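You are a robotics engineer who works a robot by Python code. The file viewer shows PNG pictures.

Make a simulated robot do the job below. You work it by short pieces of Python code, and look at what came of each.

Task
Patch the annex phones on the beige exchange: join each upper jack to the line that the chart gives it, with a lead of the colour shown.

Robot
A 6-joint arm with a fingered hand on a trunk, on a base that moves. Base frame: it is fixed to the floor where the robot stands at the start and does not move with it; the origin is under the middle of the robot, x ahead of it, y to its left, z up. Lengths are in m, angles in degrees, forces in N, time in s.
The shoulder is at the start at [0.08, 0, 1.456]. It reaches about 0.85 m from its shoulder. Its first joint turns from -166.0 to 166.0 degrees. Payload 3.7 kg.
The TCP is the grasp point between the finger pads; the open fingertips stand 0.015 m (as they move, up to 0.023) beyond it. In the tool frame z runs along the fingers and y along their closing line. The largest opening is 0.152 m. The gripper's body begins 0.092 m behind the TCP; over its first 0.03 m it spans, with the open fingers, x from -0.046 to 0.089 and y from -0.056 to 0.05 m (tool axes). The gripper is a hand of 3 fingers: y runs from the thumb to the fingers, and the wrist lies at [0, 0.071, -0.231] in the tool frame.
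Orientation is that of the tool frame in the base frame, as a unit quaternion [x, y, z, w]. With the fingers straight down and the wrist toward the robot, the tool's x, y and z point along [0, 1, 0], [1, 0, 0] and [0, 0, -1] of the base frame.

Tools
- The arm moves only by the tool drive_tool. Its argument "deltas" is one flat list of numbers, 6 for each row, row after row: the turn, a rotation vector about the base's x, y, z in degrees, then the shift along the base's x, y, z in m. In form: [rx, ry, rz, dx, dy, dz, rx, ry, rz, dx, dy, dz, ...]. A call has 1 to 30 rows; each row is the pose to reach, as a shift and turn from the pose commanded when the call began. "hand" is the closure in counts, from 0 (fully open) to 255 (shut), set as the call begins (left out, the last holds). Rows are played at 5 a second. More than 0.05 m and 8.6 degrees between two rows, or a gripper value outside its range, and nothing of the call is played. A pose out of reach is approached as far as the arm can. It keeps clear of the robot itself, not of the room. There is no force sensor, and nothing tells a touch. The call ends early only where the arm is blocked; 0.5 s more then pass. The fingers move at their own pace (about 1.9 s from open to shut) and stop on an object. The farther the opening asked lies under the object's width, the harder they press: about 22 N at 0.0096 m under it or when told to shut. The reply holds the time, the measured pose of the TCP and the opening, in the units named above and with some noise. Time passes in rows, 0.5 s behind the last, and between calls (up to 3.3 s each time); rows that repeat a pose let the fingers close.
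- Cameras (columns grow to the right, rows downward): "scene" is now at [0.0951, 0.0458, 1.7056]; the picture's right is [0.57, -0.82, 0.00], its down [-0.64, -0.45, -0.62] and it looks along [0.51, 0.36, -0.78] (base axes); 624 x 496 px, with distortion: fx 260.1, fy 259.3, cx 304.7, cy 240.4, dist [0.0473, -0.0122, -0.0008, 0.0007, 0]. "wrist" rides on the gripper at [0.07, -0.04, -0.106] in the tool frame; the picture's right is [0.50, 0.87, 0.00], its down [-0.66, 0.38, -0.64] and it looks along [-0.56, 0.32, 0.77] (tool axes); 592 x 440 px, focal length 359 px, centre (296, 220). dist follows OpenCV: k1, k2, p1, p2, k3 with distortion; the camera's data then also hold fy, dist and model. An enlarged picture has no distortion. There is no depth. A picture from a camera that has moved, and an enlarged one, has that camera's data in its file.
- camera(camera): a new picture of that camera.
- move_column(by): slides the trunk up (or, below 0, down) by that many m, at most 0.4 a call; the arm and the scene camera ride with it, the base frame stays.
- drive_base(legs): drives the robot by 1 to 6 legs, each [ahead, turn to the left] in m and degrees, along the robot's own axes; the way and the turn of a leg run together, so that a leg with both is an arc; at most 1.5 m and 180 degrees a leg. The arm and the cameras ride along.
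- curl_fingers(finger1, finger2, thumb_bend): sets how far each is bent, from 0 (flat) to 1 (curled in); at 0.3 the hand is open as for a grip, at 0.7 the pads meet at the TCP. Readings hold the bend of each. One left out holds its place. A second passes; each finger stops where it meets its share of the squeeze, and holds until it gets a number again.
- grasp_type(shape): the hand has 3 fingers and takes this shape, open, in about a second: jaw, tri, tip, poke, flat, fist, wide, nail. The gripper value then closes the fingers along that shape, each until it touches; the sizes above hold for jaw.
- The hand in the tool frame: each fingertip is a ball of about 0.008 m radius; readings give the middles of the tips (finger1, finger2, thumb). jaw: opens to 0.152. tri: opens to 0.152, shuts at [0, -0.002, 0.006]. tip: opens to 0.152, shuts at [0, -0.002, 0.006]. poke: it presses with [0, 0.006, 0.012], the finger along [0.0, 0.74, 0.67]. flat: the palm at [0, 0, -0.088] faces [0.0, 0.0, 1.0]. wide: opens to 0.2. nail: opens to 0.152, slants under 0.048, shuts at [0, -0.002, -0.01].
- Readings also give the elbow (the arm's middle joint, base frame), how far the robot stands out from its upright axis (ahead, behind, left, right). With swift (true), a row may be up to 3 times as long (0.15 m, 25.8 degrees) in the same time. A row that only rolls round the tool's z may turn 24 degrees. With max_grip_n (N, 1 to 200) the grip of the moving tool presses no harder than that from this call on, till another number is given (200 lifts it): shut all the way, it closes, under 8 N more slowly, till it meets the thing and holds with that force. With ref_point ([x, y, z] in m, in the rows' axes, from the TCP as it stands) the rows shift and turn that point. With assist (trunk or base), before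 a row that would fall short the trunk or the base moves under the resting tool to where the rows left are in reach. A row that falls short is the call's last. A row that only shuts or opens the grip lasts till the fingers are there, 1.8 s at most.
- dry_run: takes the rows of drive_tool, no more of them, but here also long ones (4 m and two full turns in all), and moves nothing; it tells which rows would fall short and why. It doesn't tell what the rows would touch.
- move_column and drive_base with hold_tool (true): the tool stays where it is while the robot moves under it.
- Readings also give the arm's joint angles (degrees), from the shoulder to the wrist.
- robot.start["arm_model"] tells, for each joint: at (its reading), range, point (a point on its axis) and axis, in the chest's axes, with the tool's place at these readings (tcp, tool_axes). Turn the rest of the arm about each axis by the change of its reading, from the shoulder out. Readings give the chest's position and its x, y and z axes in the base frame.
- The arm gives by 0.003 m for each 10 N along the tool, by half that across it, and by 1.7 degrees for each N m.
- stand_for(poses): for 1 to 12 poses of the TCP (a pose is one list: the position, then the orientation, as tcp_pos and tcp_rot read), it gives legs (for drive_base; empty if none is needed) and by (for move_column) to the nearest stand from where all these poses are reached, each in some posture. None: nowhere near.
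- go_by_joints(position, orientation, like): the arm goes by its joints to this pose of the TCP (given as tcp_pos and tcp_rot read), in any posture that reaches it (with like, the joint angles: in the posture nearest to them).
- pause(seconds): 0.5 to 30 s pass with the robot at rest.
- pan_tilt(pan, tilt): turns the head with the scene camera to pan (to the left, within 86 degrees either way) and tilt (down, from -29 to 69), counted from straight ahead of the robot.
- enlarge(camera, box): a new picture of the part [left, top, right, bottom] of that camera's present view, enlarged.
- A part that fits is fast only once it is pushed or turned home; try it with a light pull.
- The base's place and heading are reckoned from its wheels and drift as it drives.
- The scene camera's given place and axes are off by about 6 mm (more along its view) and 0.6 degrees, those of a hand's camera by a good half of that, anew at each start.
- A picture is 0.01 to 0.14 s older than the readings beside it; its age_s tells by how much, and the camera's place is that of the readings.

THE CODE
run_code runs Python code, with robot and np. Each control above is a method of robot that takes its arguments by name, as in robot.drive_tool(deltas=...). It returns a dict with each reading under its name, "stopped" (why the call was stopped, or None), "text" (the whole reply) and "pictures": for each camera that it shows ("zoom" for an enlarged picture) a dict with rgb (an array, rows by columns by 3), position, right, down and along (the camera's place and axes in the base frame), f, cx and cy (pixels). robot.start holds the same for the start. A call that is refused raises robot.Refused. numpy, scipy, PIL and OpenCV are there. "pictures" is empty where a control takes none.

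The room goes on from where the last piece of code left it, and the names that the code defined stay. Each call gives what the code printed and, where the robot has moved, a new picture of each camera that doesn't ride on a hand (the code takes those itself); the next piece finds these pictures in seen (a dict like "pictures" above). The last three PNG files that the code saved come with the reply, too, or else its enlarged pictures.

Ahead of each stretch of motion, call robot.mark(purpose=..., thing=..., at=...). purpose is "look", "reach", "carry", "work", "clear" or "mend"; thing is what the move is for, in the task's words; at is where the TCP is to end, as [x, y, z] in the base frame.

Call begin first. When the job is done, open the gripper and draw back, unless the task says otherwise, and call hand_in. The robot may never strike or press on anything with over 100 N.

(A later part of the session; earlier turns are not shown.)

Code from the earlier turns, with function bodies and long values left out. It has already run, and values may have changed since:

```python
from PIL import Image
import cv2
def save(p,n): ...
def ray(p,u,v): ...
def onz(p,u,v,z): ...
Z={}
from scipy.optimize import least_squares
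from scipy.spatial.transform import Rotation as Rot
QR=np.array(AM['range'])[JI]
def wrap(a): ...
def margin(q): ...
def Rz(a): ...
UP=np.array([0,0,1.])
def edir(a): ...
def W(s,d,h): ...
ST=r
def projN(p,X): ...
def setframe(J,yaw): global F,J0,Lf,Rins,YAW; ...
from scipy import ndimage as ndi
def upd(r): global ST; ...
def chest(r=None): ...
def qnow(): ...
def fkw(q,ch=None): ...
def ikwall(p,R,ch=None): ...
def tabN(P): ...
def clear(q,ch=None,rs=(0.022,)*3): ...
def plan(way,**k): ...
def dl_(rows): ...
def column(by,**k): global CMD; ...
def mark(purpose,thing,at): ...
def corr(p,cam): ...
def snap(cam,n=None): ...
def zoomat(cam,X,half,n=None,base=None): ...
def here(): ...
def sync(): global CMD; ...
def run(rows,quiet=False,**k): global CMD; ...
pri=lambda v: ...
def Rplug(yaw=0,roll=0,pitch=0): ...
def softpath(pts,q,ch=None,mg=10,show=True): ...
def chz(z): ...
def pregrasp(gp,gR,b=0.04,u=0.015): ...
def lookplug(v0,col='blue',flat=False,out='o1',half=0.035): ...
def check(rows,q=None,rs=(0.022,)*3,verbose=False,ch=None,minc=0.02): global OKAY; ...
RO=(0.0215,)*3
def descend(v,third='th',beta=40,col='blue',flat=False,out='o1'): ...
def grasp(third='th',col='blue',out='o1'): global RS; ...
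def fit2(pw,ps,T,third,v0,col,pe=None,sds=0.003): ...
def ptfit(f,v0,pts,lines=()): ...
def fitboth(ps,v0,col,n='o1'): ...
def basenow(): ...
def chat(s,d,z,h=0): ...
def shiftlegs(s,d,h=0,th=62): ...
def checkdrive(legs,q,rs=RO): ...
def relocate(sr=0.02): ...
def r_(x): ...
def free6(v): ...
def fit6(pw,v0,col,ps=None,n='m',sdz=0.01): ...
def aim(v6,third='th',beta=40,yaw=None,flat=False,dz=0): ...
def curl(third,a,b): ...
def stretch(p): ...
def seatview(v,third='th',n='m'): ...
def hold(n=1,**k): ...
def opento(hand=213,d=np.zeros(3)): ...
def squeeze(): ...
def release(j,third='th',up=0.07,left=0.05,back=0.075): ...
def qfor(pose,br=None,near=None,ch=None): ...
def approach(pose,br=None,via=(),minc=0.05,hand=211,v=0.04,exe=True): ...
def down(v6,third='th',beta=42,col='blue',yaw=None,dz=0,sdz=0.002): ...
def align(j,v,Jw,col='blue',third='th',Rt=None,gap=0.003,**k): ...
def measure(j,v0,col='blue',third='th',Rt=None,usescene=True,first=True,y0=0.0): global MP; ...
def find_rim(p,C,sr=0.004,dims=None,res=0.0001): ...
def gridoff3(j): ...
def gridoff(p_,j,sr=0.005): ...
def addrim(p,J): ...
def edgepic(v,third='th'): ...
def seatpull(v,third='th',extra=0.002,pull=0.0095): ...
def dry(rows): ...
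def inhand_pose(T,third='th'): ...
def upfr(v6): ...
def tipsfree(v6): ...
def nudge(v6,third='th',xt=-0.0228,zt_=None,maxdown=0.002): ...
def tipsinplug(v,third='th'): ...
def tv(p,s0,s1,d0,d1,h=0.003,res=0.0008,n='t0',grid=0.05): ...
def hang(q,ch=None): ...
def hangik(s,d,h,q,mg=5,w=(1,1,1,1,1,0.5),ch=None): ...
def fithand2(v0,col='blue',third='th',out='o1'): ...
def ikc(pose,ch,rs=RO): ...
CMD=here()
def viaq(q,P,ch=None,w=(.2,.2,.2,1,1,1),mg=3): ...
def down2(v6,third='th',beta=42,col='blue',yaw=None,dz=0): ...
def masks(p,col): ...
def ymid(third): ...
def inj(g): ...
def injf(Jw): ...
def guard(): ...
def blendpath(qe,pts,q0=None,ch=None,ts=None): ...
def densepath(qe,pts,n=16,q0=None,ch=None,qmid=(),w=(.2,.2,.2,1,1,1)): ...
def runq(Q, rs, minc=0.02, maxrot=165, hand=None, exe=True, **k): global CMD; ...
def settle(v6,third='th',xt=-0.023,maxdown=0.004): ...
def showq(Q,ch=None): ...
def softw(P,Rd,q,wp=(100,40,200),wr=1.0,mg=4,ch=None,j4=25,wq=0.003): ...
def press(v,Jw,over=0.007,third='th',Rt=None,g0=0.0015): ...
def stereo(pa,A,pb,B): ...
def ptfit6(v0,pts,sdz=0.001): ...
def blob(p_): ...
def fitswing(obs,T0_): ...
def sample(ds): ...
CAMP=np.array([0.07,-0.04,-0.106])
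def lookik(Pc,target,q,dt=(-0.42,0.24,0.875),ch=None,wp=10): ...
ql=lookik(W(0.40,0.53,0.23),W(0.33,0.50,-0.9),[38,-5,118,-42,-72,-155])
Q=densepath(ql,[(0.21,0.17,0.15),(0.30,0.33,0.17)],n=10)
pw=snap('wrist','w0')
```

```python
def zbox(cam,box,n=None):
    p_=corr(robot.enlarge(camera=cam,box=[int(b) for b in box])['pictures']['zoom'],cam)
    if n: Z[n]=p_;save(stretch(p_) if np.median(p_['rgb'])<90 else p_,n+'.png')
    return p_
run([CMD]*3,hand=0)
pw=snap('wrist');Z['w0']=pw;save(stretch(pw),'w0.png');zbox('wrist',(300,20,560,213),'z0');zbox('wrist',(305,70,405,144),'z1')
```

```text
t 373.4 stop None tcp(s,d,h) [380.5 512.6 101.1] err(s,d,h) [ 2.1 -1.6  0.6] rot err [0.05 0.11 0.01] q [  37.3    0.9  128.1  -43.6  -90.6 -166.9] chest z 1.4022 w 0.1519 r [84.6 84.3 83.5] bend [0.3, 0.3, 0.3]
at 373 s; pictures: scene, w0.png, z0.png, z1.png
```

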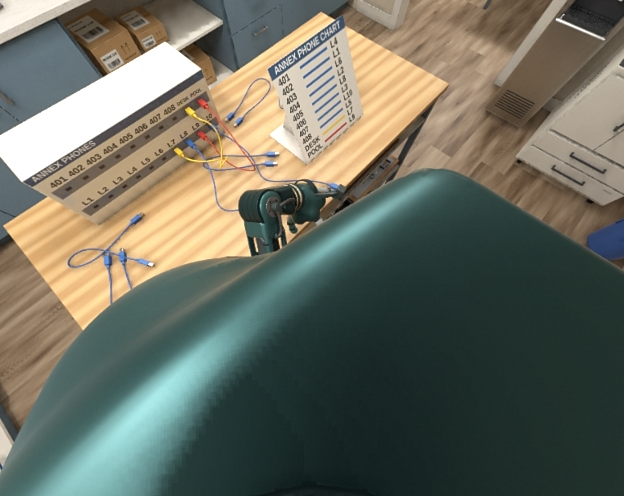

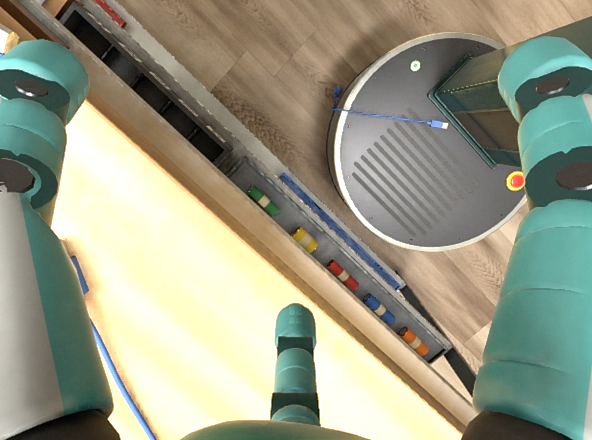

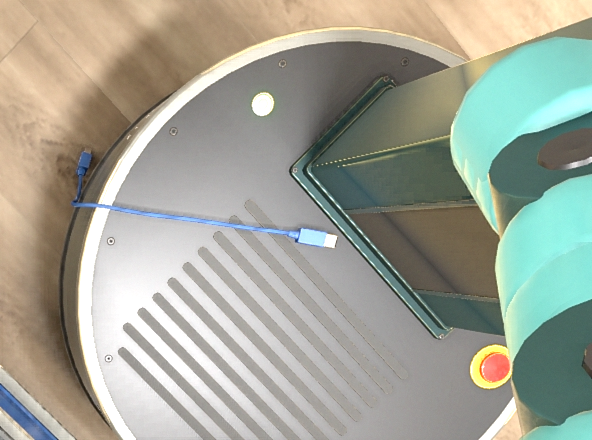

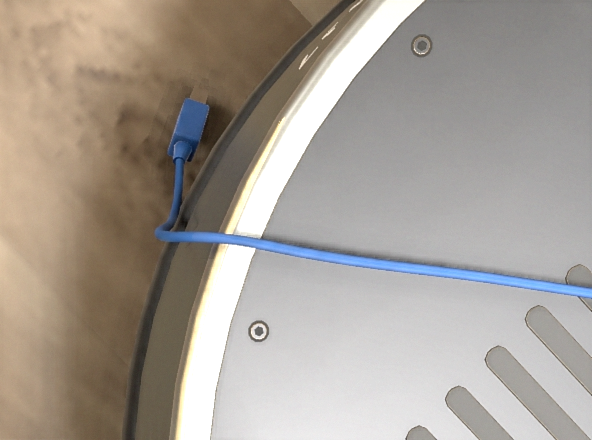

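```python
z=Z['z0'];bx,by,bh=basenow();Rb=Rz(bh);B0=np.array([bx,by,0])
def inbase(X): return (Rb.T@(X-B0)).round(3)
pts=[(79,290),(84,240),(100,190),(130,135),(180,85),(250,45),(330,28),(410,37),(84,350),(110,415)]
def res(x): return [np.linalg.norm((onz(z,*uv,x[0])-B0)[:2]-x[2:4])-x[1] for uv in pts]+[x[2]*0.3,x[3]*0.3]
s_=least_squares(res,[0.2,0.26,0,0]);print(s_.x.round(3),np.round(s_.fun,3));hd=s_.x[0]
for n,uv in (('nose',(336,242)),('boot',(290,235)),('rim',(95,206)),('kink',(74,203)),('col corner',(291,172)),('col corner2',(443,337)),('estop',(492,367))): print(n,inbase(onz(z,*uv,hd+0.005)))
z1=Z['z1']
for h_ in (0.007,0.03,0.06): print(h_,'plug',inbase(onz(z1,178,158,h_)),inbase(onz(z1,203,80,h_)))
print(ST['text'][-420:])
```

```text
[ 0.23   0.261 -0.005 -0.006] [-0.001 -0.     0.     0.002  0.    -0.001 -0.001  0.001 -0.     0.
 -0.002 -0.002]
nose [-0.053 -0.029  0.235]
boot [-0.023 -0.07   0.235]
rim [ 0.103 -0.241  0.235]
kink [ 0.116 -0.26   0.235]
col corner [-0.065 -0.118  0.235]
col corner2 [-0.071  0.136  0.235]
estop [-0.088  0.203  0.235]
0.007 plug [ 0.059 -0.266  0.007] [ 0.025 -0.284  0.007]
0.03 plug [ 0.063 -0.267  0.03 ] [ 0.029 -0.284  0.03 ]
0.06 plug [ 0.067 -0.268  0.06 ] [ 0.034 -0.285  0.06 ]
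les: [37.3, 0.9, 0.0, 128.1, -43.6, -90.6, -166.9]
elbow: [0.2851, 0.4639, 1.0589]
joints allow a turn about the tool's z of: [60.0, 0.0]
trunk travel left (down, up): [-0.762, 0.078]
robot x, y, heading: [0.1664, 0.4714, 9.1]
stands out: [0.344, 0.268, 0.304, 0.386]
chest position: [0.1684, 0.4696, 1.4022]
chest axes: [[0.9876, 0.157, 0.0], [-0.157, 0.9876, 0.0001], [0.0, -0.0001, 1.0]]
head pan, tilt: [-48.0, 68.8]
at 373 s; pictures: none, as the robot has not moved
```

```python
def BW(x,y,z): return B0+Rb@np.array([x,y,z])
er=np.array([0.116,-0.26,0]);er/=np.linalg.norm(er);erw=Rb@er
def downpose(P,az,tilt=0):
    # fingers down; thumb toward horizontal direction az (world vector); tilt leans the palm outward
    y=-az/np.linalg.norm(az);zv=-UP;R=np.c_[np.cross(y,zv),y,zv];return P,Rot.from_rotvec(np.cross(UP,erw)*np.radians(tilt)).as_matrix()@R
for zc in (0.66,0.75,0.85):
  for a_ in (0,120,-120,180):
    for tilt in (0,20):
      po=downpose(BW(*(er*0.288)[:2],0.215),Rz(a_)@erw,tilt);S=[q for q in ikwall(*po,chz(zc)) if margin(q)>0]
      if S: print(zc,a_,tilt,[(q.round(0).astype(int).tolist(),'elbow',inbase(fkw(q,chz(zc))[2][2]).tolist()) for q in S])
for a_,tilt in ((0,0),(0,20),(120,20),(-120,20)):
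    po=downpose(BW(*(er*0.288)[:2],0.215),Rz(a_)@erw,tilt)
    print(a_,tilt,robot.dry_run(deltas=dl_([po]))['text'][:330])
```

```text
0.66 0 0 [([88, -11, 138, 14, -88, 163], 'elbow', [0.079, 0.033, 0.319])]
0.66 0 20 [([81, 3, 126, 5, -109, 167], 'elbow', [0.088, -0.05, 0.321])]
0.75 0 0 [([88, -17, 121, 15, -67, 157], 'elbow', [0.077, 0.063, 0.413])]
0.75 0 20 [([81, -3, 111, 5, -89, 166], 'elbow', [0.083, -0.018, 0.407])]
0.85 0 0 [([88, -15, 99, 19, -47, 150], 'elbow', [0.078, 0.057, 0.512]), ([88, -15, 99, -161, 47, -30], 'elbow', [0.078, 0.057, 0.512])]
0.85 0 20 [([81, -3, 89, 6, -67, 163], 'elbow', [0.083, -0.018, 0.507])]
0.85 -120 0 [([68, 0, 84, -36, -102, -64], 'elbow', [0.093, -0.032, 0.509])]
0.85 -120 20 [([68, 16, 56, -38, -110, -69], 'elbow', [0.129, -0.119, 0.532])]
0 0 would fall short: row 1 (row 1: the arm is stretched; short by 0.405 m and 14.0 degrees; no clear posture reaches the last pose from here; with assist the robot looks for a place from which the rows are in reach)
fingertips at the last pose, as now bent (base frame): [[0.241, 0.223, 0.208], [0.364, 0.303, 0.207], [0.371, 0.158, 
0 20 would fall short: row 1 (row 1: the arm is stretched; short by 0.409 m and 19.0 degrees; no clear posture reaches the last pose from here; with assist the robot looks for a place from which the rows are in reach)
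fingertips at the last pose, as now bent (base frame): [[0.241, 0.223, 0.222], [0.364, 0.303, 0.222], [0.367, 0.164, 
120 20 would fall short: row 1 (row 1: joint 6 at its end (1 is at the shoulder); short by 0.703 m and 120.0 degrees; no clear posture reaches the last pose from here; with assist the robot looks for a place from which the rows are in reach)
fingertips at the last pose, as now bent (base frame): [[0.368, 0.164, 0.179], [0.241, 0.223, 0
-120 20 would fall short: row 1 (row 1: the arm is stretched; short by 0.482 m and 67.0 degrees; no clear posture reaches the last pose from here; with assist the robot looks for a place from which the rows are in reach)
fingertips at the last pose, as now bent (base frame): [[0.364, 0.303, 0.222], [0.367, 0.164, 0.179], [0.242, 0.223,
at 373 s; pictures: scene
```

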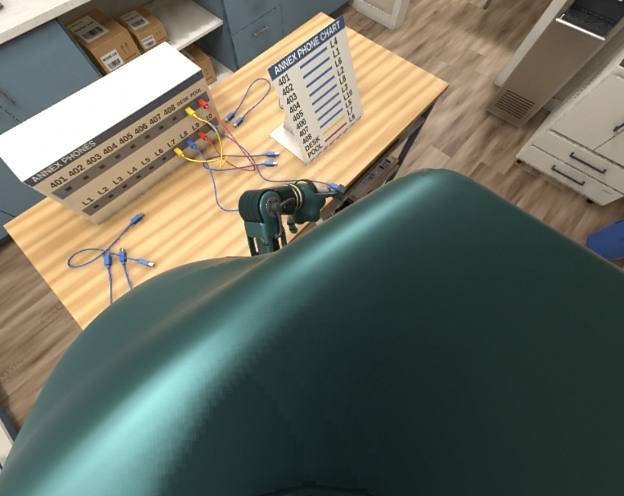

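```python
PC=BW(*(er*0.288)[:2],0.213)
for zc in (0.85,0.9,0.95):
  for a_ in (-135,-120,-105):
    po=downpose(PC,Rz(a_)@erw,0);S=[q for q in ikwall(*po,chz(zc)) if margin(q)>0]
    if S:
        ps=fkw(S[0],chz(zc))[2];print(zc,a_,S[0].round(0),'elbow',inbase(ps[2]),'wrist',inbase(ps[4]),'cam',inbase(po[0]+po[1]@CAMP))
po=downpose(BW(*(er*0.32)[:2],0.30),Rz(-120)@erw,0);qs_=[q for q in ikwall(*po,chz(0.92)) if margin(q)>0][0];print(qs_.round(0))
q0=qnow();Q=[q0+(qs_-q0)*t for t in np.linspace(0,1,9)[1:]]
for q in Q: print(inbase(fkw(q)[0]),{k:v for k,v in clear(q,None,(0.06,)*3).items() if v[0]<0.15})
print(min(clear(qs_,chz(z_),RO).get('table',(1,))[0] for z_ in np.arange(0.9,1.41,0.03)))
```

```text
0.85 -135 [  70.    3.   80.  -31. -109.  -53.] elbow [ 0.097 -0.048  0.511] wrist [ 0.183 -0.288  0.444] cam [ 0.105 -0.183  0.319]
0.85 -120 [  68.    0.   83.  -36. -102.  -64.] elbow [ 0.093 -0.033  0.509] wrist [ 0.188 -0.27   0.444] cam [ 0.085 -0.189  0.319]
0.85 -105 [ 67.  -3.  87. -39. -94. -75.] elbow [ 0.087 -0.016  0.507] wrist [ 0.187 -0.252  0.444] cam [ 0.067 -0.2    0.319]
0.9 -135 [ 70.   6.  64. -29. -98. -46.] elbow [ 0.104 -0.067  0.564] wrist [ 0.183 -0.288  0.444] cam [ 0.105 -0.183  0.319]
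0.9 -120 [ 68.   3.  68. -35. -92. -57.] elbow [ 0.1   -0.051  0.561] wrist [ 0.188 -0.27   0.444] cam [ 0.085 -0.189  0.319]
0.9 -105 [ 67.   0.  72. -39. -85. -68.] elbow [ 0.094 -0.033  0.559] wrist [ 0.187 -0.252  0.444] cam [ 0.067 -0.2    0.319]
0.95 -135 [ 70.  14.  39. -29. -83. -38.] elbow [ 0.119 -0.11   0.627] wrist [ 0.183 -0.288  0.444] cam [ 0.105 -0.183  0.319]
0.95 -120 [ 68.  10.  45. -35. -79. -48.] elbow [ 0.115 -0.088  0.62 ] wrist [ 0.188 -0.27   0.444] cam [ 0.085 -0.189  0.319]
0.95 -105 [ 67.   6.  51. -41. -73. -58.] elbow [ 0.108 -0.067  0.615] wrist [ 0.187 -0.252  0.444] cam [ 0.067 -0.2    0.319]
[  68.    5.   81.  -36. -104.  -66.]
[ 0.233 -0.291  0.969] {'table': (0.039, 'tip')}
[ 0.228 -0.29   0.937] {'table': (0.016, 'tip')}
[ 0.221 -0.29   0.907] {'table': (0.007, 'fing')}
[ 0.211 -0.292  0.879] {'table': (0.014, 'fing')}
[ 0.198 -0.294  0.852] {'table': (0.033, 'fing')}
[ 0.18  -0.296  0.827] {'table': (0.059, 'fing')}
[ 0.157 -0.296  0.804] {'table': (0.093, 'fing')}
[ 0.13  -0.292  0.782] {'table': (0.108, 'wrist')}
0.058
at 373 s; pictures: none, as the robot has not moved
```

```python
qs_=np.array([78,10,78,-36,-104,-66.]);q0=qnow();Q=[]
for t in np.linspace(0,1,9)[1:]:
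    q=q0+(qs_-q0)*t;q[0]=q0[0]+(qs_[0]-q0[0])*(1-(1-t)**2);Q.append(q)
print(inbase(fkw(qs_,chz(0.94))[0]),[inbase(x) for x in fkw(qs_,chz(0.94))[2]],min(clear(qs_,chz(z_),RO).get('table',(1,))[0] for z_ in np.arange(0.9,1.41,0.03)))
mark('mend','dropped blue lead',PC);runq(Q,(0.06,)*3,minc=0.03,hand=190)
column(-0.24);column(0.95-chest()[0][2]);sync();print(inbase(CMD[0]))
pw=snap('wrist');Z['w0']=pw;save(stretch(pw),'w0.png')
```

```text
[ 0.087 -0.335  0.334] [array([ 0.08 , -0.   ,  1.038]), array([ 0.08, -0.  ,  0.94]), array([ 0.099, -0.092,  0.61 ]), array([ 0.117, -0.172,  0.572]), array([ 0.154, -0.346,  0.566]), array([ 0.111, -0.336,  0.511])] 0.106
OK [] rows 18 ikerr 0.0000 margin 7 (0, 5) maxstep 8 q_end [  78.   10.   78.  -36. -104.  -66.] {'table': (0.054, 'tip', 3)}
t 377.5 stop None tcp(s,d,h) [ 422.7  664.8 -103.4] err(s,d,h) [-0.3  0.9  1.7] rot err [ 0.41 -0.01 -0.04] q [  78.3   10.3   77.8  -36.  -104.2  -66.5] chest z 1.4021 w 0.0382 r [27.9 26.9 27.7] bend [0.6, 0.6, 0.6]
sync [ 0.5  1.1 -1. ] [ 0.33 -0.14 -0.03]
t 380.8 stop None tcp(s,d,h) [ 423.4  665.  -344.8] err(s,d,h) [-0.   0.   1.2] rot err [0.08 0.13 0.16] q [  78.3   10.4   77.7  -36.  -104.1  -66.7] chest z 1.1621 w 0.0382 r [27.9 26.9 27.7] bend [0.6, 0.6, 0.6]
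t 383.6 stop None tcp(s,d,h) [ 423.5  664.8 -556. ] err(s,d,h) [ 0.  -0.2  4.5] rot err [0.16 0.05 0.16] q [  78.3   10.3   78.3  -36.  -104.5  -66.9] chest z 0.9476 w 0.0382 r [27.9 26.9 27.7] bend [0.6, 0.6, 0.6]
sync [0.1 0.2 4. ] [0.14 0.08 0.21]
[ 0.086 -0.336  0.345]
at 384 s; pictures: scene, w0.png
```

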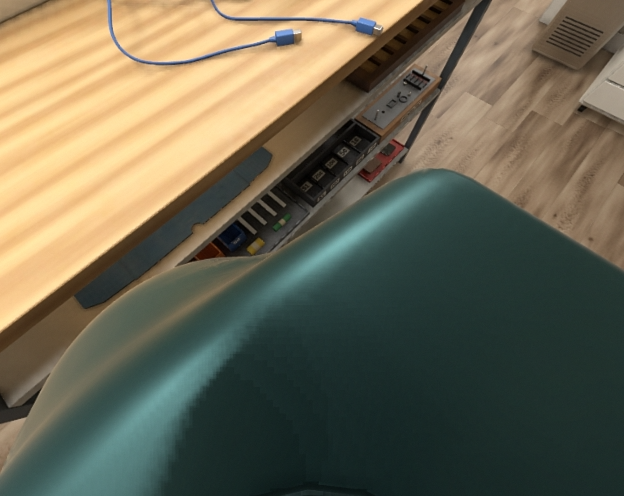

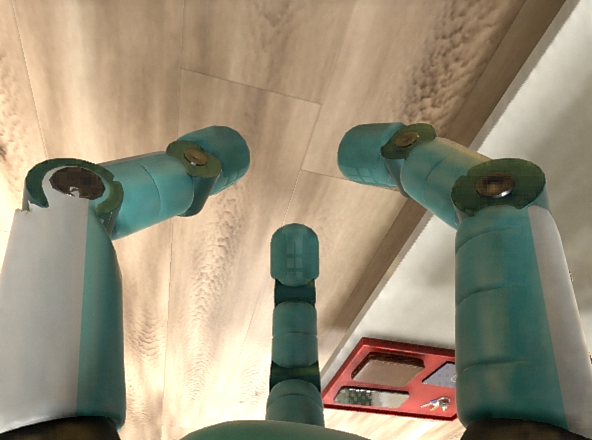

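```python
for rad,zz_ in ((0.288,0.27),(0.288,0.24),(0.288,0.213),(0.30,0.213),(0.32,0.213),(0.25,0.245)):
    po=downpose(BW(*(er*rad)[:2],zz_),Rz(-120)@erw,0)
    rows=plan([po],v=0.02);print(rad,zz_,robot.dry_run(deltas=dl_(rows))['text'][:260].replace('\n',' | '))
```

```text
0.288 0.27 every row is in reach | fingertips at the last pose, as now bent (base frame): [[0.339, 0.253, 0.264], [0.341, 0.205, 0.264], [0.298, 0.227, 0.264]]
0.288 0.24 would fall short: row 9, 10 (row 9: the arm would meet the robot's body; short by 0.013 m and 1.0 degrees; no clear posture reaches the last pose from here; with assist the robot looks for a place from which the rows are in reach) | fingertips at the last pose, 
0.288 0.213 would fall short: row 9, 10, 11 (row 9: the arm would meet the robot's body; short by 0.02 m and 1.0 degrees; no clear posture reaches the last pose from here; with assist the robot looks for a place from which the rows are in reach) | fingertips at the last pos
0.3 0.213 would fall short: row 10, 11 (row 10: the arm would meet the robot's body; short by 0.008 m and 0.0 degrees; no clear posture reaches the last pose from here; with assist the robot looks for a place from which the rows are in reach) | fingertips at the last pose
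0.32 0.213 every row is in reach | fingertips at the last pose, as now bent (base frame): [[0.356, 0.226, 0.207], [0.359, 0.178, 0.207], [0.316, 0.2, 0.207]]
0.25 0.245 would fall short: row 8, 9, 10 (row 8: the arm would meet the robot's body; short by 0.019 m and 1.0 degrees; no clear posture reaches the last pose from here; it does with the base -0.1 m ahead and 0.0 to the left; with assist the robot looks for a place from
at 384 s; pictures: scene
```

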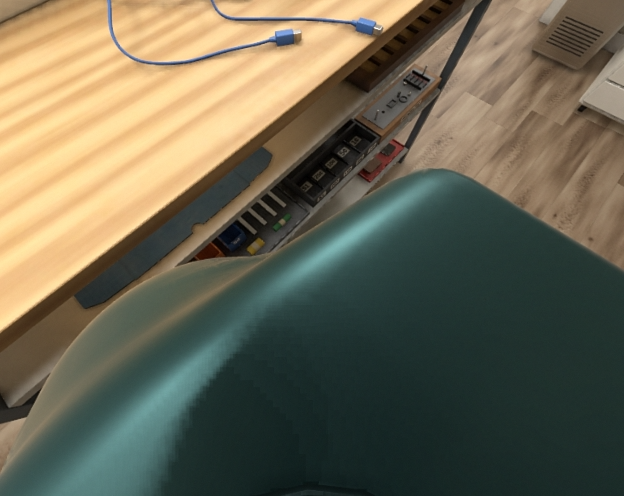

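```python
zold=Z['z1'];zold0=Z['z0']
po=downpose(BW(*(er*0.315)[:2],0.245),Rz(-120)@erw,0)
rows=plan([po],v=0.025);assert dry(rows);run(rows);sync()
pw=snap('wrist');Z['w0']=pw;save(stretch(pw),'w0.png')
```

```text
t 385.6 stop None tcp(s,d,h) [ 375.   621.3 -657.1] err(s,d,h) [-0.5 -1.6 -0.6] rot err [-0.25  0.07 -0.24] q [ 67.7  10.4  54.1 -34.6 -86.6 -52.5] chest z 0.9493 w 0.0382 r [27.9 26.9 27.7] bend [0.6, 0.6, 0.6]
sync [-1.4 -0.6 -1.3] [-0.22 -0.02 -0.1 ]
at 386 s; pictures: scene, w0.png
```

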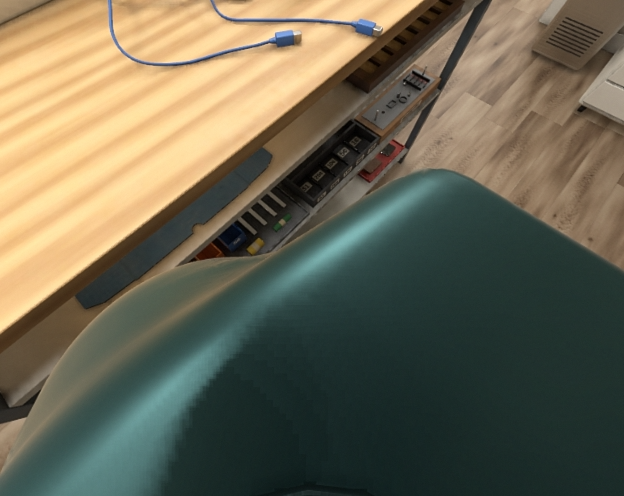

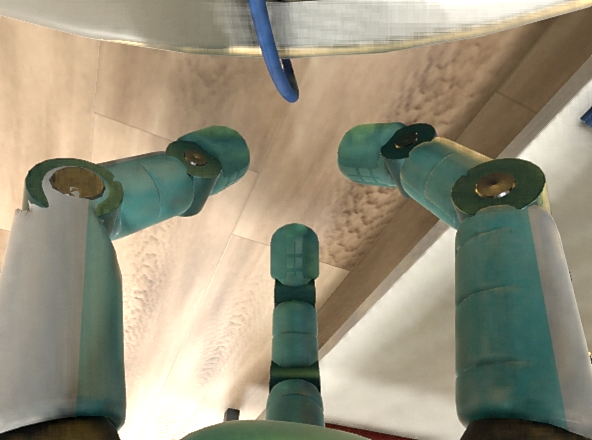

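```python
def stereo(pa,A,pb,B,zmin=-0.01):
    from scipy.interpolate import interp1d
    B=np.array(B,float);t=np.r_[0,np.cumsum(np.linalg.norm(np.diff(B,axis=0),axis=1))];Bd=interp1d(t,B,axis=0,kind='linear')(np.linspace(0,t[-1],600));out=[]
    for uv in A:
        o,d=ray(pa,*uv);X=o+np.linspace(0.05,0.9,3000)[:,None]*d/np.linalg.norm(d);X=X[X[:,2]>zmin];U=projN(pb,X)
        D=np.linalg.norm(U[:,None]-Bd[None],axis=2).min(1);i=D.argmin();out.append(X[i]);b=inbase(X[i]);print(uv,b,'rad %.3f'%np.hypot(*b[:2]),round(D[i],1))
    return np.array(out)
pz=zbox('wrist',(215,0,365,111),'z1')
X=stereo(Z['w0'],[(258,5),(268,45),(280,80),(291,96),(290,75),(286,60)],zold,[(400,268),(320,255),(250,243),(200,237),(165,234),(175,215),(179,165)])
# distance from the apparent width of the cord
im=Z['w0']['rgb'].astype(float);bl=(im[...,2]-im[...,0])>8
for row in (5,25,45,62,70,80,90): 
    xs=np.where(bl[row,230:320])[0]+230;print(row,xs.min(),xs.max(),len(xs))
for uv in ((258,5),(268,45),(280,80),(291,96)): print(uv,[ (z_,round(float(np.hypot(*inbase(onz(Z['w0'],*uv,z_))[:2])),3)) for z_ in (0.233,0.22,0.2,0.18)])
print([round(float(np.hypot(*inbase(onz(Z['w0'],300,57,z_))[:2])),3) for z_ in (0.23,0.22,0.2,0.18)])
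```

```text
(258, 5) [ 0.093 -0.255  0.121] rad 0.271 0.0
(268, 45) [ 0.101 -0.238  0.251] rad 0.259 0.1
(280, 80) [ 0.108 -0.248  0.242] rad 0.270 0.0
(291, 96) [ 0.115 -0.257  0.225] rad 0.282 1.8
(290, 75) [ 0.114 -0.256  0.208] rad 0.280 3.7
(286, 60) [ 0.112 -0.255  0.194] rad 0.279 2.0
5 249 265 17
25 254 270 17
45 260 275 16
62 266 288 19
70 269 290 22
80 273 288 16
90 278 293 16
(258, 5) [(0.233, 0.253), (0.22, 0.255), (0.2, 0.258), (0.18, 0.261)]
(268, 45) [(0.233, 0.264), (0.22, 0.266), (0.2, 0.271), (0.18, 0.277)]
(280, 80) [(0.233, 0.274), (0.22, 0.278), (0.2, 0.285), (0.18, 0.292)]
(291, 96) [(0.233, 0.278), (0.22, 0.284), (0.2, 0.291), (0.18, 0.299)]
[0.268, 0.27, 0.276, 0.282]
at 386 s; pictures: z1.png
```

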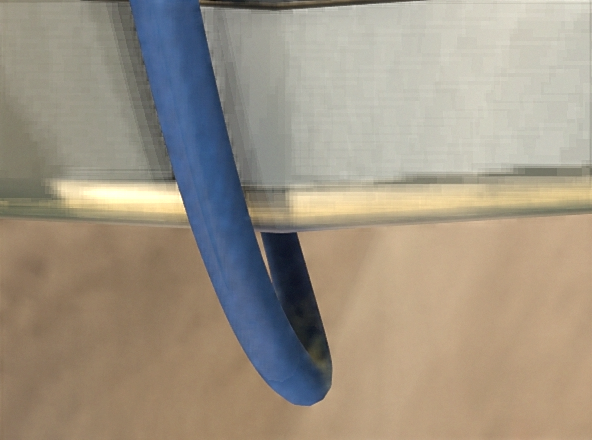

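```python
kx=np.array([0.115,-0.257,0]);er=kx/np.linalg.norm(kx);erw=Rb@er
def cordpose(rad,z_,tilt,a_=-120):
    P,R=downpose(BW(*(er*rad)[:2],z_),Rz(a_)@erw,tilt);return P-R[:,2]*0.006,R
def tipsb(po,r): return [ (lambda b:(round(float(np.hypot(*b[:2])),3),round(float(b[2]),3)))(Rb.T@(po[0]+po[1]@(edir(a)*r+np.array([0,0,0.006]))-B0)) for a in (30,150,270)]
for tilt in (20,28,35):
    po=cordpose(0.284,0.232,tilt);print(tilt,inbase(po[0]+po[1][:,2]*-0.1),tipsb(po,0.084),tipsb(po,0.05),tipsb(po,0.008))
    for zc in (0.86,0.89,0.92,0.95): print('    ',zc,[q.round(0).astype(int).tolist() for q in ikwall(*po,chz(zc)) if margin(q)>-6])
po=cordpose(0.284,0.232,35,0)
for zc in (0.86,0.89,0.92,0.95): print('a0',zc,[q.round(0).astype(int).tolist() for q in ikwall(*po,chz(zc)) if margin(q)>-6])
```

```text
20 [ 0.131 -0.292  0.332] [(0.255, 0.246), (0.363, 0.203), (0.255, 0.246)] [(0.264, 0.241), (0.331, 0.215), (0.264, 0.241)] [(0.28, 0.233), (0.292, 0.229), (0.28, 0.233)]
     0.86 [[68, 14, 62, -39, -113, -72]]
     0.89 [[68, 18, 50, -37, -106, -66]]
     0.92 [[68, 24, 30, -35, -95, -58]]
     0.95 []
28 [ 0.136 -0.305  0.326] [(0.257, 0.252), (0.358, 0.193), (0.257, 0.252)] [(0.265, 0.244), (0.328, 0.209), (0.265, 0.244)] [(0.281, 0.234), (0.291, 0.228), (0.281, 0.234)]
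     0.86 [[68, 23, 44, -38, -112, -71]]
     0.89 []
     0.92 []
     0.95 []
35 [ 0.141 -0.315  0.319] [(0.26, 0.256), (0.353, 0.184), (0.26, 0.256)] [(0.267, 0.246), (0.325, 0.203), (0.267, 0.246)] [(0.281, 0.234), (0.291, 0.227), (0.281, 0.234)]
     0.86 []
     0.89 []
     0.92 []
     0.95 []
a0 0.86 [[79, 7, 77, 1, -80, 167]]
a0 0.89 [[79, 9, 68, 1, -72, 167]]
a0 0.92 [[79, 12, 57, 1, -64, 167]]
a0 0.95 [[79, 17, 42, 1, -54, 167]]
at 386 s; pictures: none, as the robot has not moved
```

```python
w_old=Z['w0']
po=cordpose(0.274,0.24,20);hi=(po[0]+UP*(0.022+0.05),po[1])
rows=plan([hi],v=0.03);assert dry(rows);run(rows,hand=0)
upd(robot.grasp_type(shape='wide'));print(ST['fingertips'],ST['bend'])
column(0.90-chest()[0][2]);sync();print(inbase(CMD[0]),inbase(po[0]))
print(robot.dry_run(deltas=dl_(plan([po],v=0.008)))['text'][:300])
pw=snap('wrist');Z['w0']=pw;save(stretch(pw),'w0.png')
```

```text
t 387.3 stop None tcp(s,d,h) [ 343.6  637.8 -580.9] err(s,d,h) [ 3.8 -0.7  3. ] rot err [-0.11 -0.36 -0.14] q [  68.1   13.5   61.8  -38.2 -111.5  -71. ] chest z 0.9493 w 0.1501 r [84.1 84.  85.4] bend [0.3, 0.3, 0.31]
[[0.0941, 0.0541, -0.0083], [-0.0944, 0.0539, -0.0082], [0.0003, -0.1083, -0.0107]] [0.09, 0.09, 0.03]
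t 389.4 stop None tcp(s,d,h) [ 342.3  637.4 -629.9] err(s,d,h) [ 2.5 -1.1  1.9] rot err [-0.18 -0.26 -0.2 ] q [  68.1   13.6   61.6  -38.1 -111.5  -70.9] chest z 0.9014 w 0.1999 r [108.  108.9 108.3] bend [0.09, 0.09, 0.03]
sync [2.6 0.4 0.4] [-0.16 -0.18 -0.11]
[ 0.112 -0.255  0.27 ] [ 0.113 -0.252  0.246]
every row is in reach
fingertips at the last pose, as now bent (base frame): [[0.373, 0.329, 0.273], [0.379, 0.15, 0.217], [0.216, 0.226, 0.275]]
at 389 s; pictures: scene, w0.png
```

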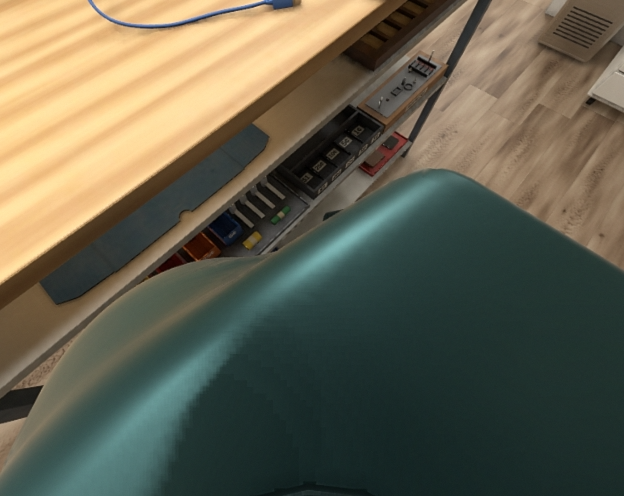

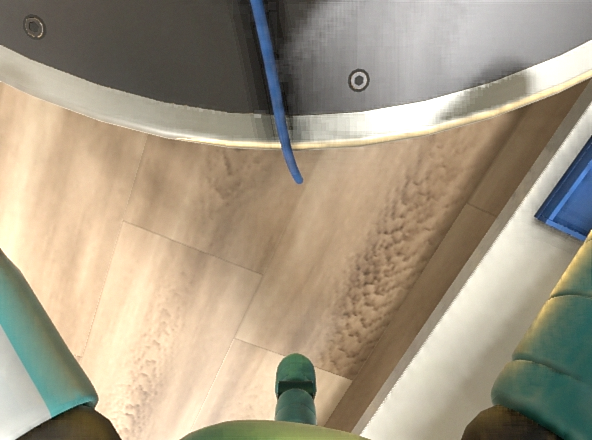

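```python
pw=Z['w0'];zo=Z['z1'];zn=zbox('wrist',(240,100,350,182+0),'z2')
def tri2(a,ua,b,ub):
    o1,d1=ray(a,*ua);o2,d2=ray(b,*ub);d1=d1/np.linalg.norm(d1);d2=d2/np.linalg.norm(d2);t=np.linalg.lstsq(np.c_[d1,-d2],o2-o1,rcond=None)[0];return (o1+d1*t[0]+o2+d2*t[1])/2,np.linalg.norm(o1+d1*t[0]-o2-d2*t[1])
for ua,ub in (((359,80),(111,241)),((34,27),(174,131))):
    X,e=tri2(pw,ua,zold0,ub);print('screw',inbase(X),round(e,4))
def widths(p_,rows):
    im=p_['rgb'].astype(float);bl=(im[...,2]-im[...,0])/(im[...,2]+im[...,0]+1)>0.10;o=[]
    for r_ in rows:
        def seg(r):
            lab,n=ndi.label(bl[r]);k=1+np.argmax(np.bincount(lab)[1:]);xs=np.where(lab==k)[0];return xs.mean(),len(xs)
        c,w=seg(r_);c2,_=seg(r_+8);c1,_=seg(r_-8);w=np.mean([seg(r)[1] for r in range(r_-4,r_+5)])*np.cos(np.arctan2(c2-c1,16))
        x=(c-p_['cx'])/p_['f'];o.append((c,r_,w))
        dz_=p_['f']*0.0044/w;oo,d=ray(p_,c,r_);X=oo+d/(d@p_['along'])*dz_;b=Rb.T@(X-B0);print(r_,'w %.1f depth %.4f'%(w,dz_),'rad %.4f z %.4f'%(np.hypot(*b[:2]),b[2]),b[:2].round(4))
widths(zo,(20,80,140,200));print();widths(zn,(30,110,190,270,350,400))
print(inbase(zo['position']),inbase(zn['position']))
```

```text
screw [ 0.118 -0.206  0.255] 0.0004
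screw [-0.003 -0.238  0.245] 0.0023
20 w 67.8 depth 0.0920 rad 0.2507 z 0.2452 [ 0.0953 -0.2319]
80 w 65.7 depth 0.0950 rad 0.2543 z 0.2443 [ 0.0972 -0.235 ]
140 w 63.0 depth 0.0991 rad 0.2584 z 0.2425 [ 0.0995 -0.2384]
200 w 59.4 depth 0.1051 rad 0.2633 z 0.2387 [ 0.1022 -0.2427]

30 w 60.6 depth 0.1399 rad 0.2457 z 0.2518 [ 0.0935 -0.2272]
110 w 56.0 depth 0.1515 rad 0.2521 z 0.2418 [ 0.0967 -0.2328]
190 w 55.2 depth 0.1537 rad 0.2582 z 0.2417 [ 0.1003 -0.238 ]
270 w 51.8 depth 0.1639 rad 0.2658 z 0.2337 [ 0.1046 -0.2444]
350 w 48.2 depth 0.1762 rad 0.2747 z 0.2239 [ 0.1101 -0.2516]
400 w 46.3 depth 0.1832 rad 0.2806 z 0.2186 [ 0.1143 -0.2562]
[ 0.097 -0.212  0.351] [ 0.097 -0.218  0.399]
at 389 s; pictures: z2.png
```

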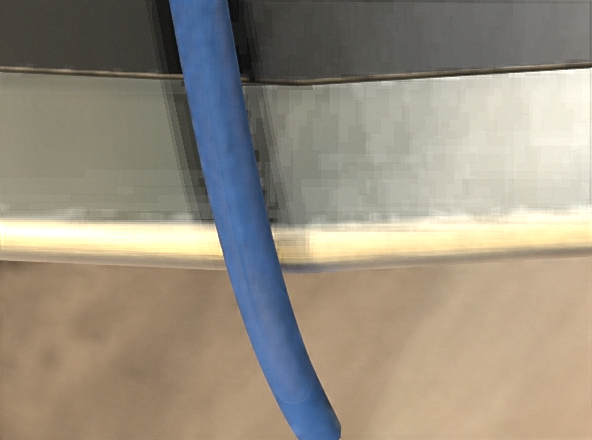

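```python
kx=np.array([0.1143,-0.2562,0]);er=kx/np.linalg.norm(kx);erw=Rb@er
for tilt in (20,28):
  po=cordpose(0.2752,0.2185,tilt,-60)
  print(tilt,'tips open',tipsb(po,0.046),'shut',tipsb(po,0.012),[q.round(0).astype(int).tolist() for q in ikwall(*po) if margin(q)>0])
  b=Rb.T@(po[0]+po[1]@(edir(30)*0.108+np.array([0,0,-0.008]))-B0);print('inner tip',b.round(3),np.hypot(*b[:2]).round(3),'cam',inbase(po[0]+po[1]@CAMP))
```

```text
20 tips open [(0.232, 0.234), (0.299, 0.211), (0.299, 0.211)] shut [(0.264, 0.223), (0.281, 0.216), (0.281, 0.216)] [[68, 3, 71, -36, -73, -118]]
inner tip [ 0.073 -0.163  0.269] 0.179 cam [ 0.049 -0.28   0.338]
28 tips open [(0.235, 0.24), (0.298, 0.208), (0.298, 0.208)] shut [(0.265, 0.224), (0.281, 0.216), (0.281, 0.216)] [[68, 10, 59, -35, -76, -120]]
inner tip [ 0.076 -0.17   0.282] 0.186 cam [ 0.055 -0.295  0.336]
at 389 s; pictures: none, as the robot has not moved
```

```python
upd(robot.curl_fingers(finger1=0.05,finger2=0.5,thumb_bend=0.5));print(ST['fingertips'],ST['bend'])
po=cordpose(0.2752,0.2185,28,-60)
mid=cordpose(0.281,0.262,26,-68)
rows=plan([mid,(po[0]+UP*0.015+erw*0.002,po[1]),po],v=0.015,ramp=2);ok=dry(rows)
if ok:
    run(rows);T=here();print(inbase(T[0]),inbase(po[0]))
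    pw=snap('wrist');Z['w0']=pw
    im=stretch(pw)['rgb'].copy()
    for X in (BW(*(er*0.2805)[:2],0.217),): cv2.circle(im,tuple(projN(pw,X).astype(int).tolist()),4,(255,0,0),1)
    cv2.circle(im,tuple(projN(pw,T[0]+T[1]@(edir(210)*0.006+np.array([0,0,0.006]))).astype(int).tolist()),3,(0,255,0),-1)
    Image.fromarray(im).save('w0.png')
```

```text
[[0.0971, 0.0563, -0.0113], [-0.0578, 0.0331, 0.0103], [-0.0006, -0.0747, 0.0085]] [0.05, 0.39, 0.3]
t 393.7 stop None tcp(s,d,h) [ 343.4  635.7 -677.1] err(s,d,h) [ 1.7 -2.2  0.6] rot err [0.03 0.29 0.03] q [  67.9   10.    59.1  -35.3  -76.2 -119.7] chest z 0.9014 w 0.1261 r [112.2  46.   44.8] bend [0.05, 0.5, 0.49]
[ 0.115 -0.256  0.223] [ 0.113 -0.254  0.224]
at 394 s; pictures: scene, w0.png
```

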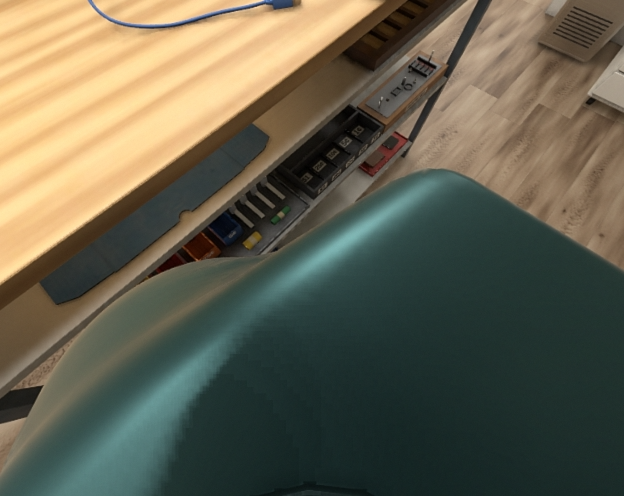

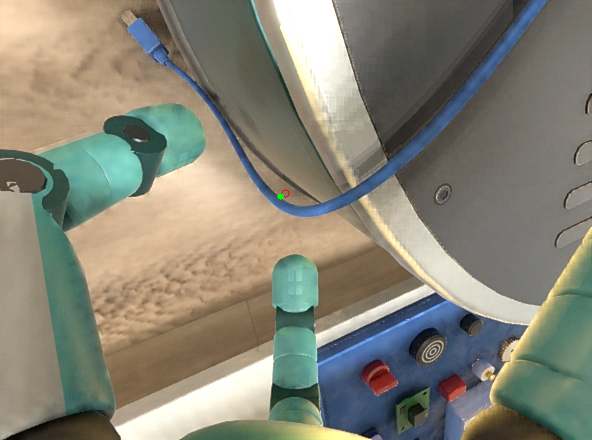

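```python
X=stereo(Z['z2'],[(222,190),(243,270),(272,350),(300,400),(318,425)],Z['w0'],[(440,122),(400,160),(370,183),(340,201),(315,211),(295,210),(275,200),(258,182),(240,150)])
T=here();Pp=T[0]+T[1]@(edir(210)*0.006+np.array([0,0,0.006]));print(inbase(Pp),[(T[1].T@(x-Pp)*1000).round(1) for x in X], (edir(210),edir(120)))
print([(np.array([edir(210),edir(120),[0,0,1]])@(T[1].T@(x-Pp))*1000).round(1) for x in X])
```

```text
(222, 190) [ 0.099 -0.237  0.256] rad 0.257 0.2
(243, 270) [ 0.103 -0.242  0.253] rad 0.263 0.3
(272, 350) [ 0.112 -0.26   0.184] rad 0.283 0.1
(300, 400) [ 0.116 -0.26   0.201] rad 0.285 0.1
(318, 425) [ 0.118 -0.259  0.211] rad 0.285 0.1
[ 0.116 -0.258  0.215] [array([ 39.8,  15.3, -23.1]), array([ 33.4,  13.3, -23.9]), array([-10.8, -10.8,  27.3]), array([-7.1, -5.1, 12. ]), array([-3.9, -1.2,  2.9])] (array([-0.866, -0.5  ,  0.   ]), array([-0.5  ,  0.866,  0.   ]))
[array([-42.1,  -6.6, -23.1]), array([-35.6,  -5.2, -23.9]), array([14.7, -3.9, 27.3]), array([ 8.7, -0.8, 12. ]), array([4. , 0.9, 2.9])]
at 394 s; pictures: none, as the robot has not moved
```

```python
d_=CMD[1]@edir(210)*0.0018+UP*0.001;rows=[(CMD[0]+d_,CMD[1])];assert dry(rows);run(rows,quiet=True)
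upd(robot.curl_fingers(finger2=0.76,thumb_bend=0.76));print(ST['fingertips'],ST['bend'])
if np.linalg.norm(np.array(ST['fingertips'])[1:,:2],axis=1).max()>0.015: upd(robot.pause(seconds=0.5));print(ST['fingertips'],ST['bend'])
T=here();save(stretch(zoomat('wrist',T[0],0.04)),'w1.png')
```

```text
[[0.0971, 0.0563, -0.0113], [-0.0133, 0.0067, 0.0047], [-0.0004, -0.0041, 0.0028]] [0.05, 0.68, 0.7]
at 396 s; pictures: scene, w1.png
```

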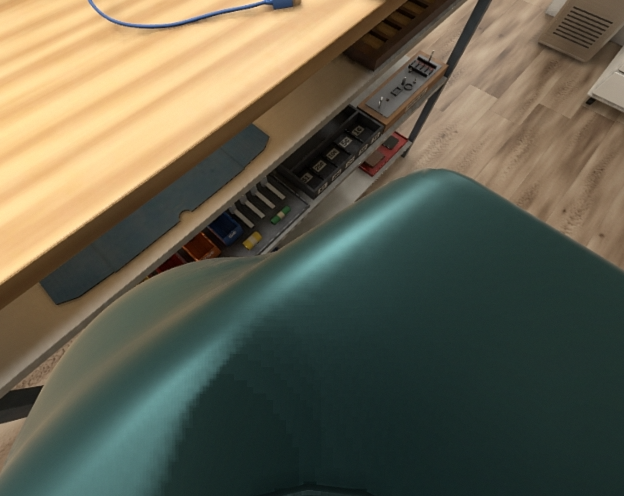

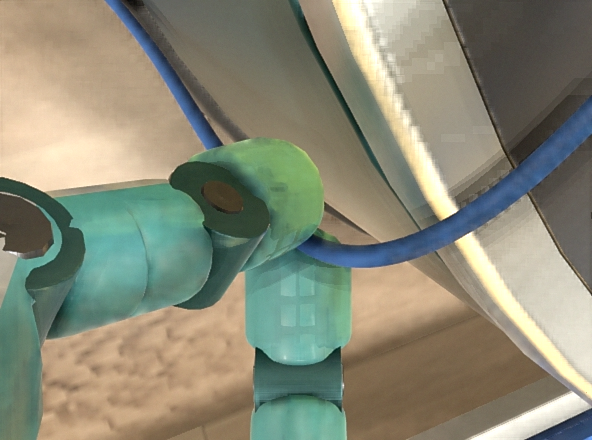

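```python
mark('mend','dropped blue lead',CMD[0]+UP*0.07+erw*0.025)
rows=plan([(CMD[0]+UP*0.025+erw*0.02,CMD[1]),(CMD[0]+UP*0.07+erw*0.025,CMD[1])],v=0.018,ramp=1)
if dry(rows):
    run(rows);print(ST['fingertips']);pw=snap('wrist');save(stretch(pw),'w0.png');T=here();save(stretch(zoomat('wrist',T[0],0.03)),'w1.png')
```

```text
t 397.3 stop None tcp(s,d,h) [ 366.8  626.4 -606.3] err(s,d,h) [ 0.8 -0.6  1.2] rot err [-0.02  0.07 -0.01] q [  67.8    9.8   75.6  -34.2  -89.7 -129. ] chest z 0.9014 w 0.1009 r [112.2  13.4   4.1] bend [0.05, 0.68, 0.71]
[[0.0971, 0.0563, -0.0113], [-0.0117, 0.0065, 0.0047], [-0.0004, -0.0041, 0.0028]]
at 398 s; pictures: scene, w0.png, w1.png
```

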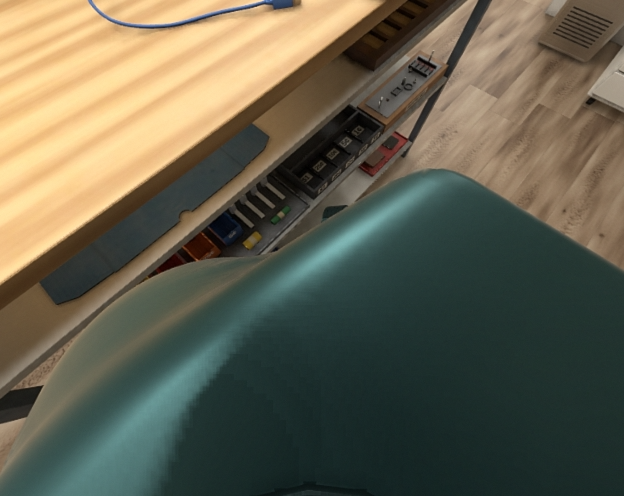

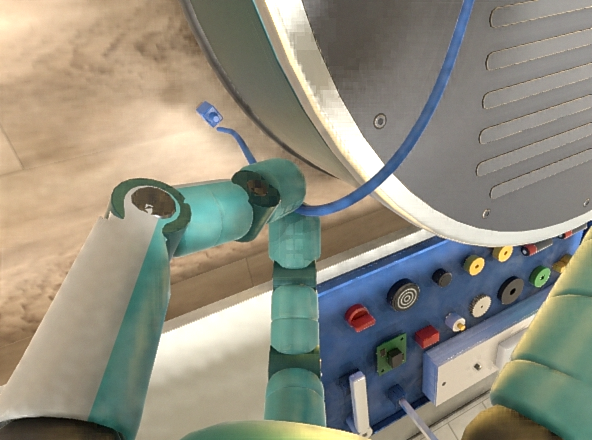

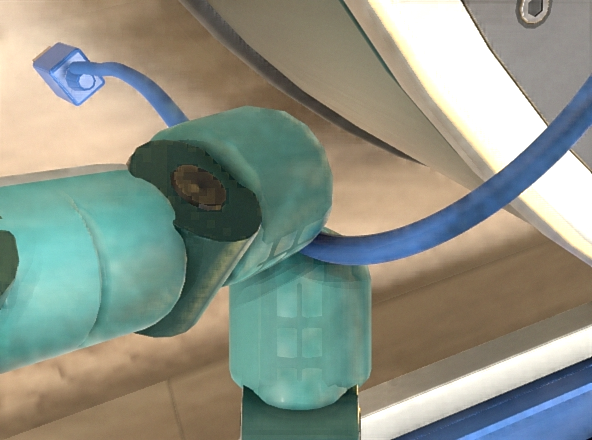

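```python
print([inbase(x) for x in fkw(qnow())[2]],min(clear(qnow(),chz(z_),(0.112,0.013,0.004)).get('table',(1,))[0] for z_ in np.arange(0.9,1.48,0.03)))
column(0.33);pw=snap('wrist');save(stretch(pw),'w0.png');print(ST['fingertips'])
```

```text
[array([ 0.08, -0.  ,  1.  ]), array([ 0.08 , -0.   ,  0.902]), array([ 0.115, -0.086,  0.571]), array([ 0.145, -0.161,  0.529]), array([ 0.212, -0.325,  0.515]), array([ 0.174, -0.336,  0.457])] 0.047
t 405.5 stop None tcp(s,d,h) [ 369.2  626.7 -277.4] err(s,d,h) [ 3.3 -0.4  3. ] rot err [ 0.01  0.3  -0.08] q [  67.9   10.    75.7  -34.2  -89.9 -129.1] chest z 1.2285 w 0.1008 r [112.2  13.6   4.1] bend [0.05, 0.68, 0.71]
[[0.0971, 0.0563, -0.0113], [-0.0114, 0.0074, 0.0044], [-0.0004, -0.0041, 0.0028]]
at 406 s; pictures: scene, w0.png
```

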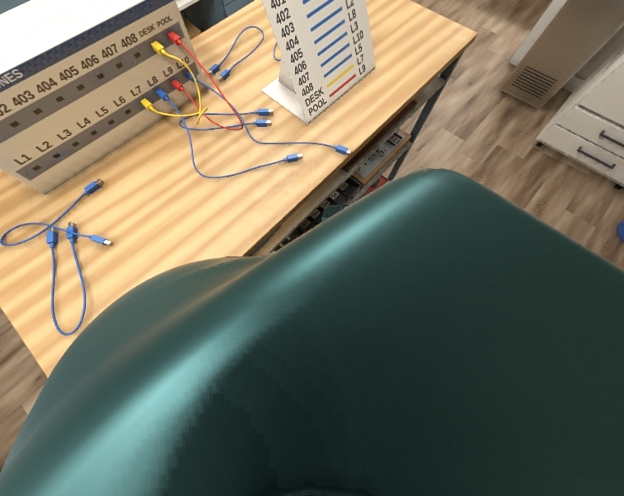

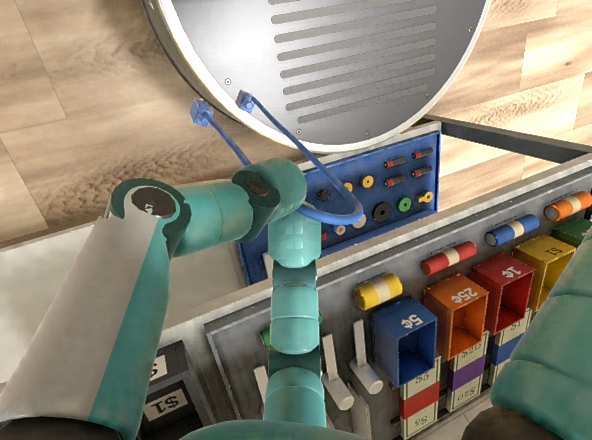

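```python
column(1.46-chest()[0][2]);upd(robot.pan_tilt(pan=0,tilt=52));sync()
def headf1(R): v=R@edir(30);return wrap(np.degrees(np.arctan2(v[1],v[0]))-YAW)
def toolik(P,q,az=None,zv=None,wz=1.0,waz=0.3,mg=5,ch=None,wp=300):
    q0=np.array(q,float);lo,hi=QR[:,0]+mg,QR[:,1]-mg;zv=-UP if zv is None else zv
    def res(x):
        p_,R_,_=fkw(x,ch);return np.r_[(p_-W(*P))*wp,(R_[:,2]-zv)*wz,0 if az is None else np.radians(wrap(headf1(R_)-az))*waz,(x-q0)*0.002]
    x=least_squares(res,np.clip(q0,lo+.1,hi-.1),bounds=(lo,hi)).x;p_,R_,ps=fkw(x,ch)
    print(x.round(0),tabN(p_).round(3),'tilt %.0f f1 heading %.0f'%(np.degrees(np.arccos(-R_[2,2])),headf1(R_)),'wrist',tabN(ps[4]).round(2));return x
q=qnow();print(headf1(CMD[1]),tabN(CMD[0]));Q=[]
for P,az in (((0.40,0.62,0.08),120),((0.43,0.59,0.22),130),((0.42,0.53,0.335),145),((0.33,0.39,0.35),170),((0.235,0.275,0.335),200)):
    q=toolik(P,q,az);Q.append(q)
runq(Q,(0.112,0.013,0.004),exe=False,v=0.03,ramp=4)
```

```text
t 412.2 stop None tcp(s,d,h) [367.1 626.8 -45.4] err(s,d,h) [ 1.1 -0.3  2. ] rot err [ 0.01  0.3  -0.08] q [  67.8    9.9   75.8  -34.2  -89.8 -129.1] chest z 1.4615 w 0.1008 r [112.2  13.6   4.1] bend [0.05, 0.68, 0.71]
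sync [0.4 0.7 1.3] [ 0.05  0.19 -0.11]
113.94089593296985 [ 0.3664  0.6278 -0.0461]
[  70.   -2.  120.  -31.  -91. -136.] [0.4  0.62 0.08] tilt 0 f1 heading 117 wrist [0.34 0.58 0.31]
[  69.   14.  136.  -25. -110. -161.] [0.43 0.59 0.22] tilt 4 f1 heading 135 wrist [0.35 0.57 0.45]
[  43.   25.  142.  -64. -110. -167.] [0.42  0.53  0.335] tilt 25 f1 heading 131 wrist [0.27 0.47 0.51]
[  17.   28.  141.  -65. -110. -167.] [0.33 0.39 0.35] tilt 26 f1 heading 156 wrist [0.17 0.41 0.53]
[   6.   32.  132.  -42. -110. -167.] [0.235 0.275 0.335] tilt 19 f1 heading -173 wrist [0.12 0.36 0.53]
OK [] rows 30 ikerr 0.0000 margin 5 (28, 4) maxstep 12 q_end [   6.   32.  132.  -42. -110. -167.] {}
single
at 414 s; pictures: scene
```

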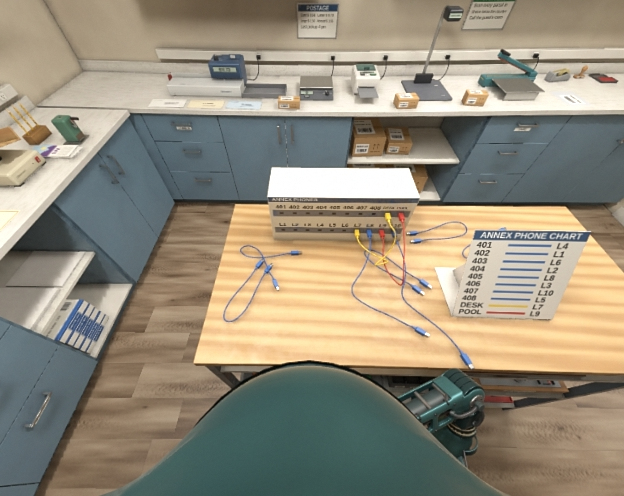

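```python
Q[-2]=toolik((0.32,0.39,0.355),Q[-2],170);Q[-1]=toolik((0.19,0.26,0.335),Q[-1],200)
mark('mend','dropped blue lead',W(0.19,0.26,0.335))
runq(Q,(0.112,0.013,0.004),v=0.033,ramp=4)
z=zoomat('scene',W(0.17,0.26,0.12),0.22,'z0');pw=snap('wrist','w0');print(ST['fingertips'])
```

```text
[  14.   29.  141.  -69. -110. -167.] [0.32  0.39  0.355] tilt 27 f1 heading 155 wrist [0.15 0.4  0.53]
[  -0.   32.  132.  -43. -110. -167.] [0.19  0.26  0.335] tilt 19 f1 heading -167 wrist [0.09 0.35 0.53]
OK [] rows 29 ikerr 0.0000 margin 5 (27, 4) maxstep 13 q_end [  -0.   32.  132.  -43. -110. -167.] {}
t 420.0 stop None tcp(s,d,h) [191.6 258.5 335.8] err(s,d,h) [ 1.6 -1.5  0.8] rot err [ 0.07 -0.18  0.27] q [   0.1   32.4  131.7  -42.1 -110.  -167.1] chest z 1.4614 w 0.1005 r [112.2  13.8   4.1] bend [0.05, 0.68, 0.71]
sync [ 1.7 -2.4 -0. ] [ 0.08 -0.12  0.27]
[[0.0971, 0.0563, -0.0113], [-0.0117, 0.0074, 0.0049], [-0.0004, -0.0041, 0.0028]]
at 420 s; pictures: scene, z0.png, w0.png
```

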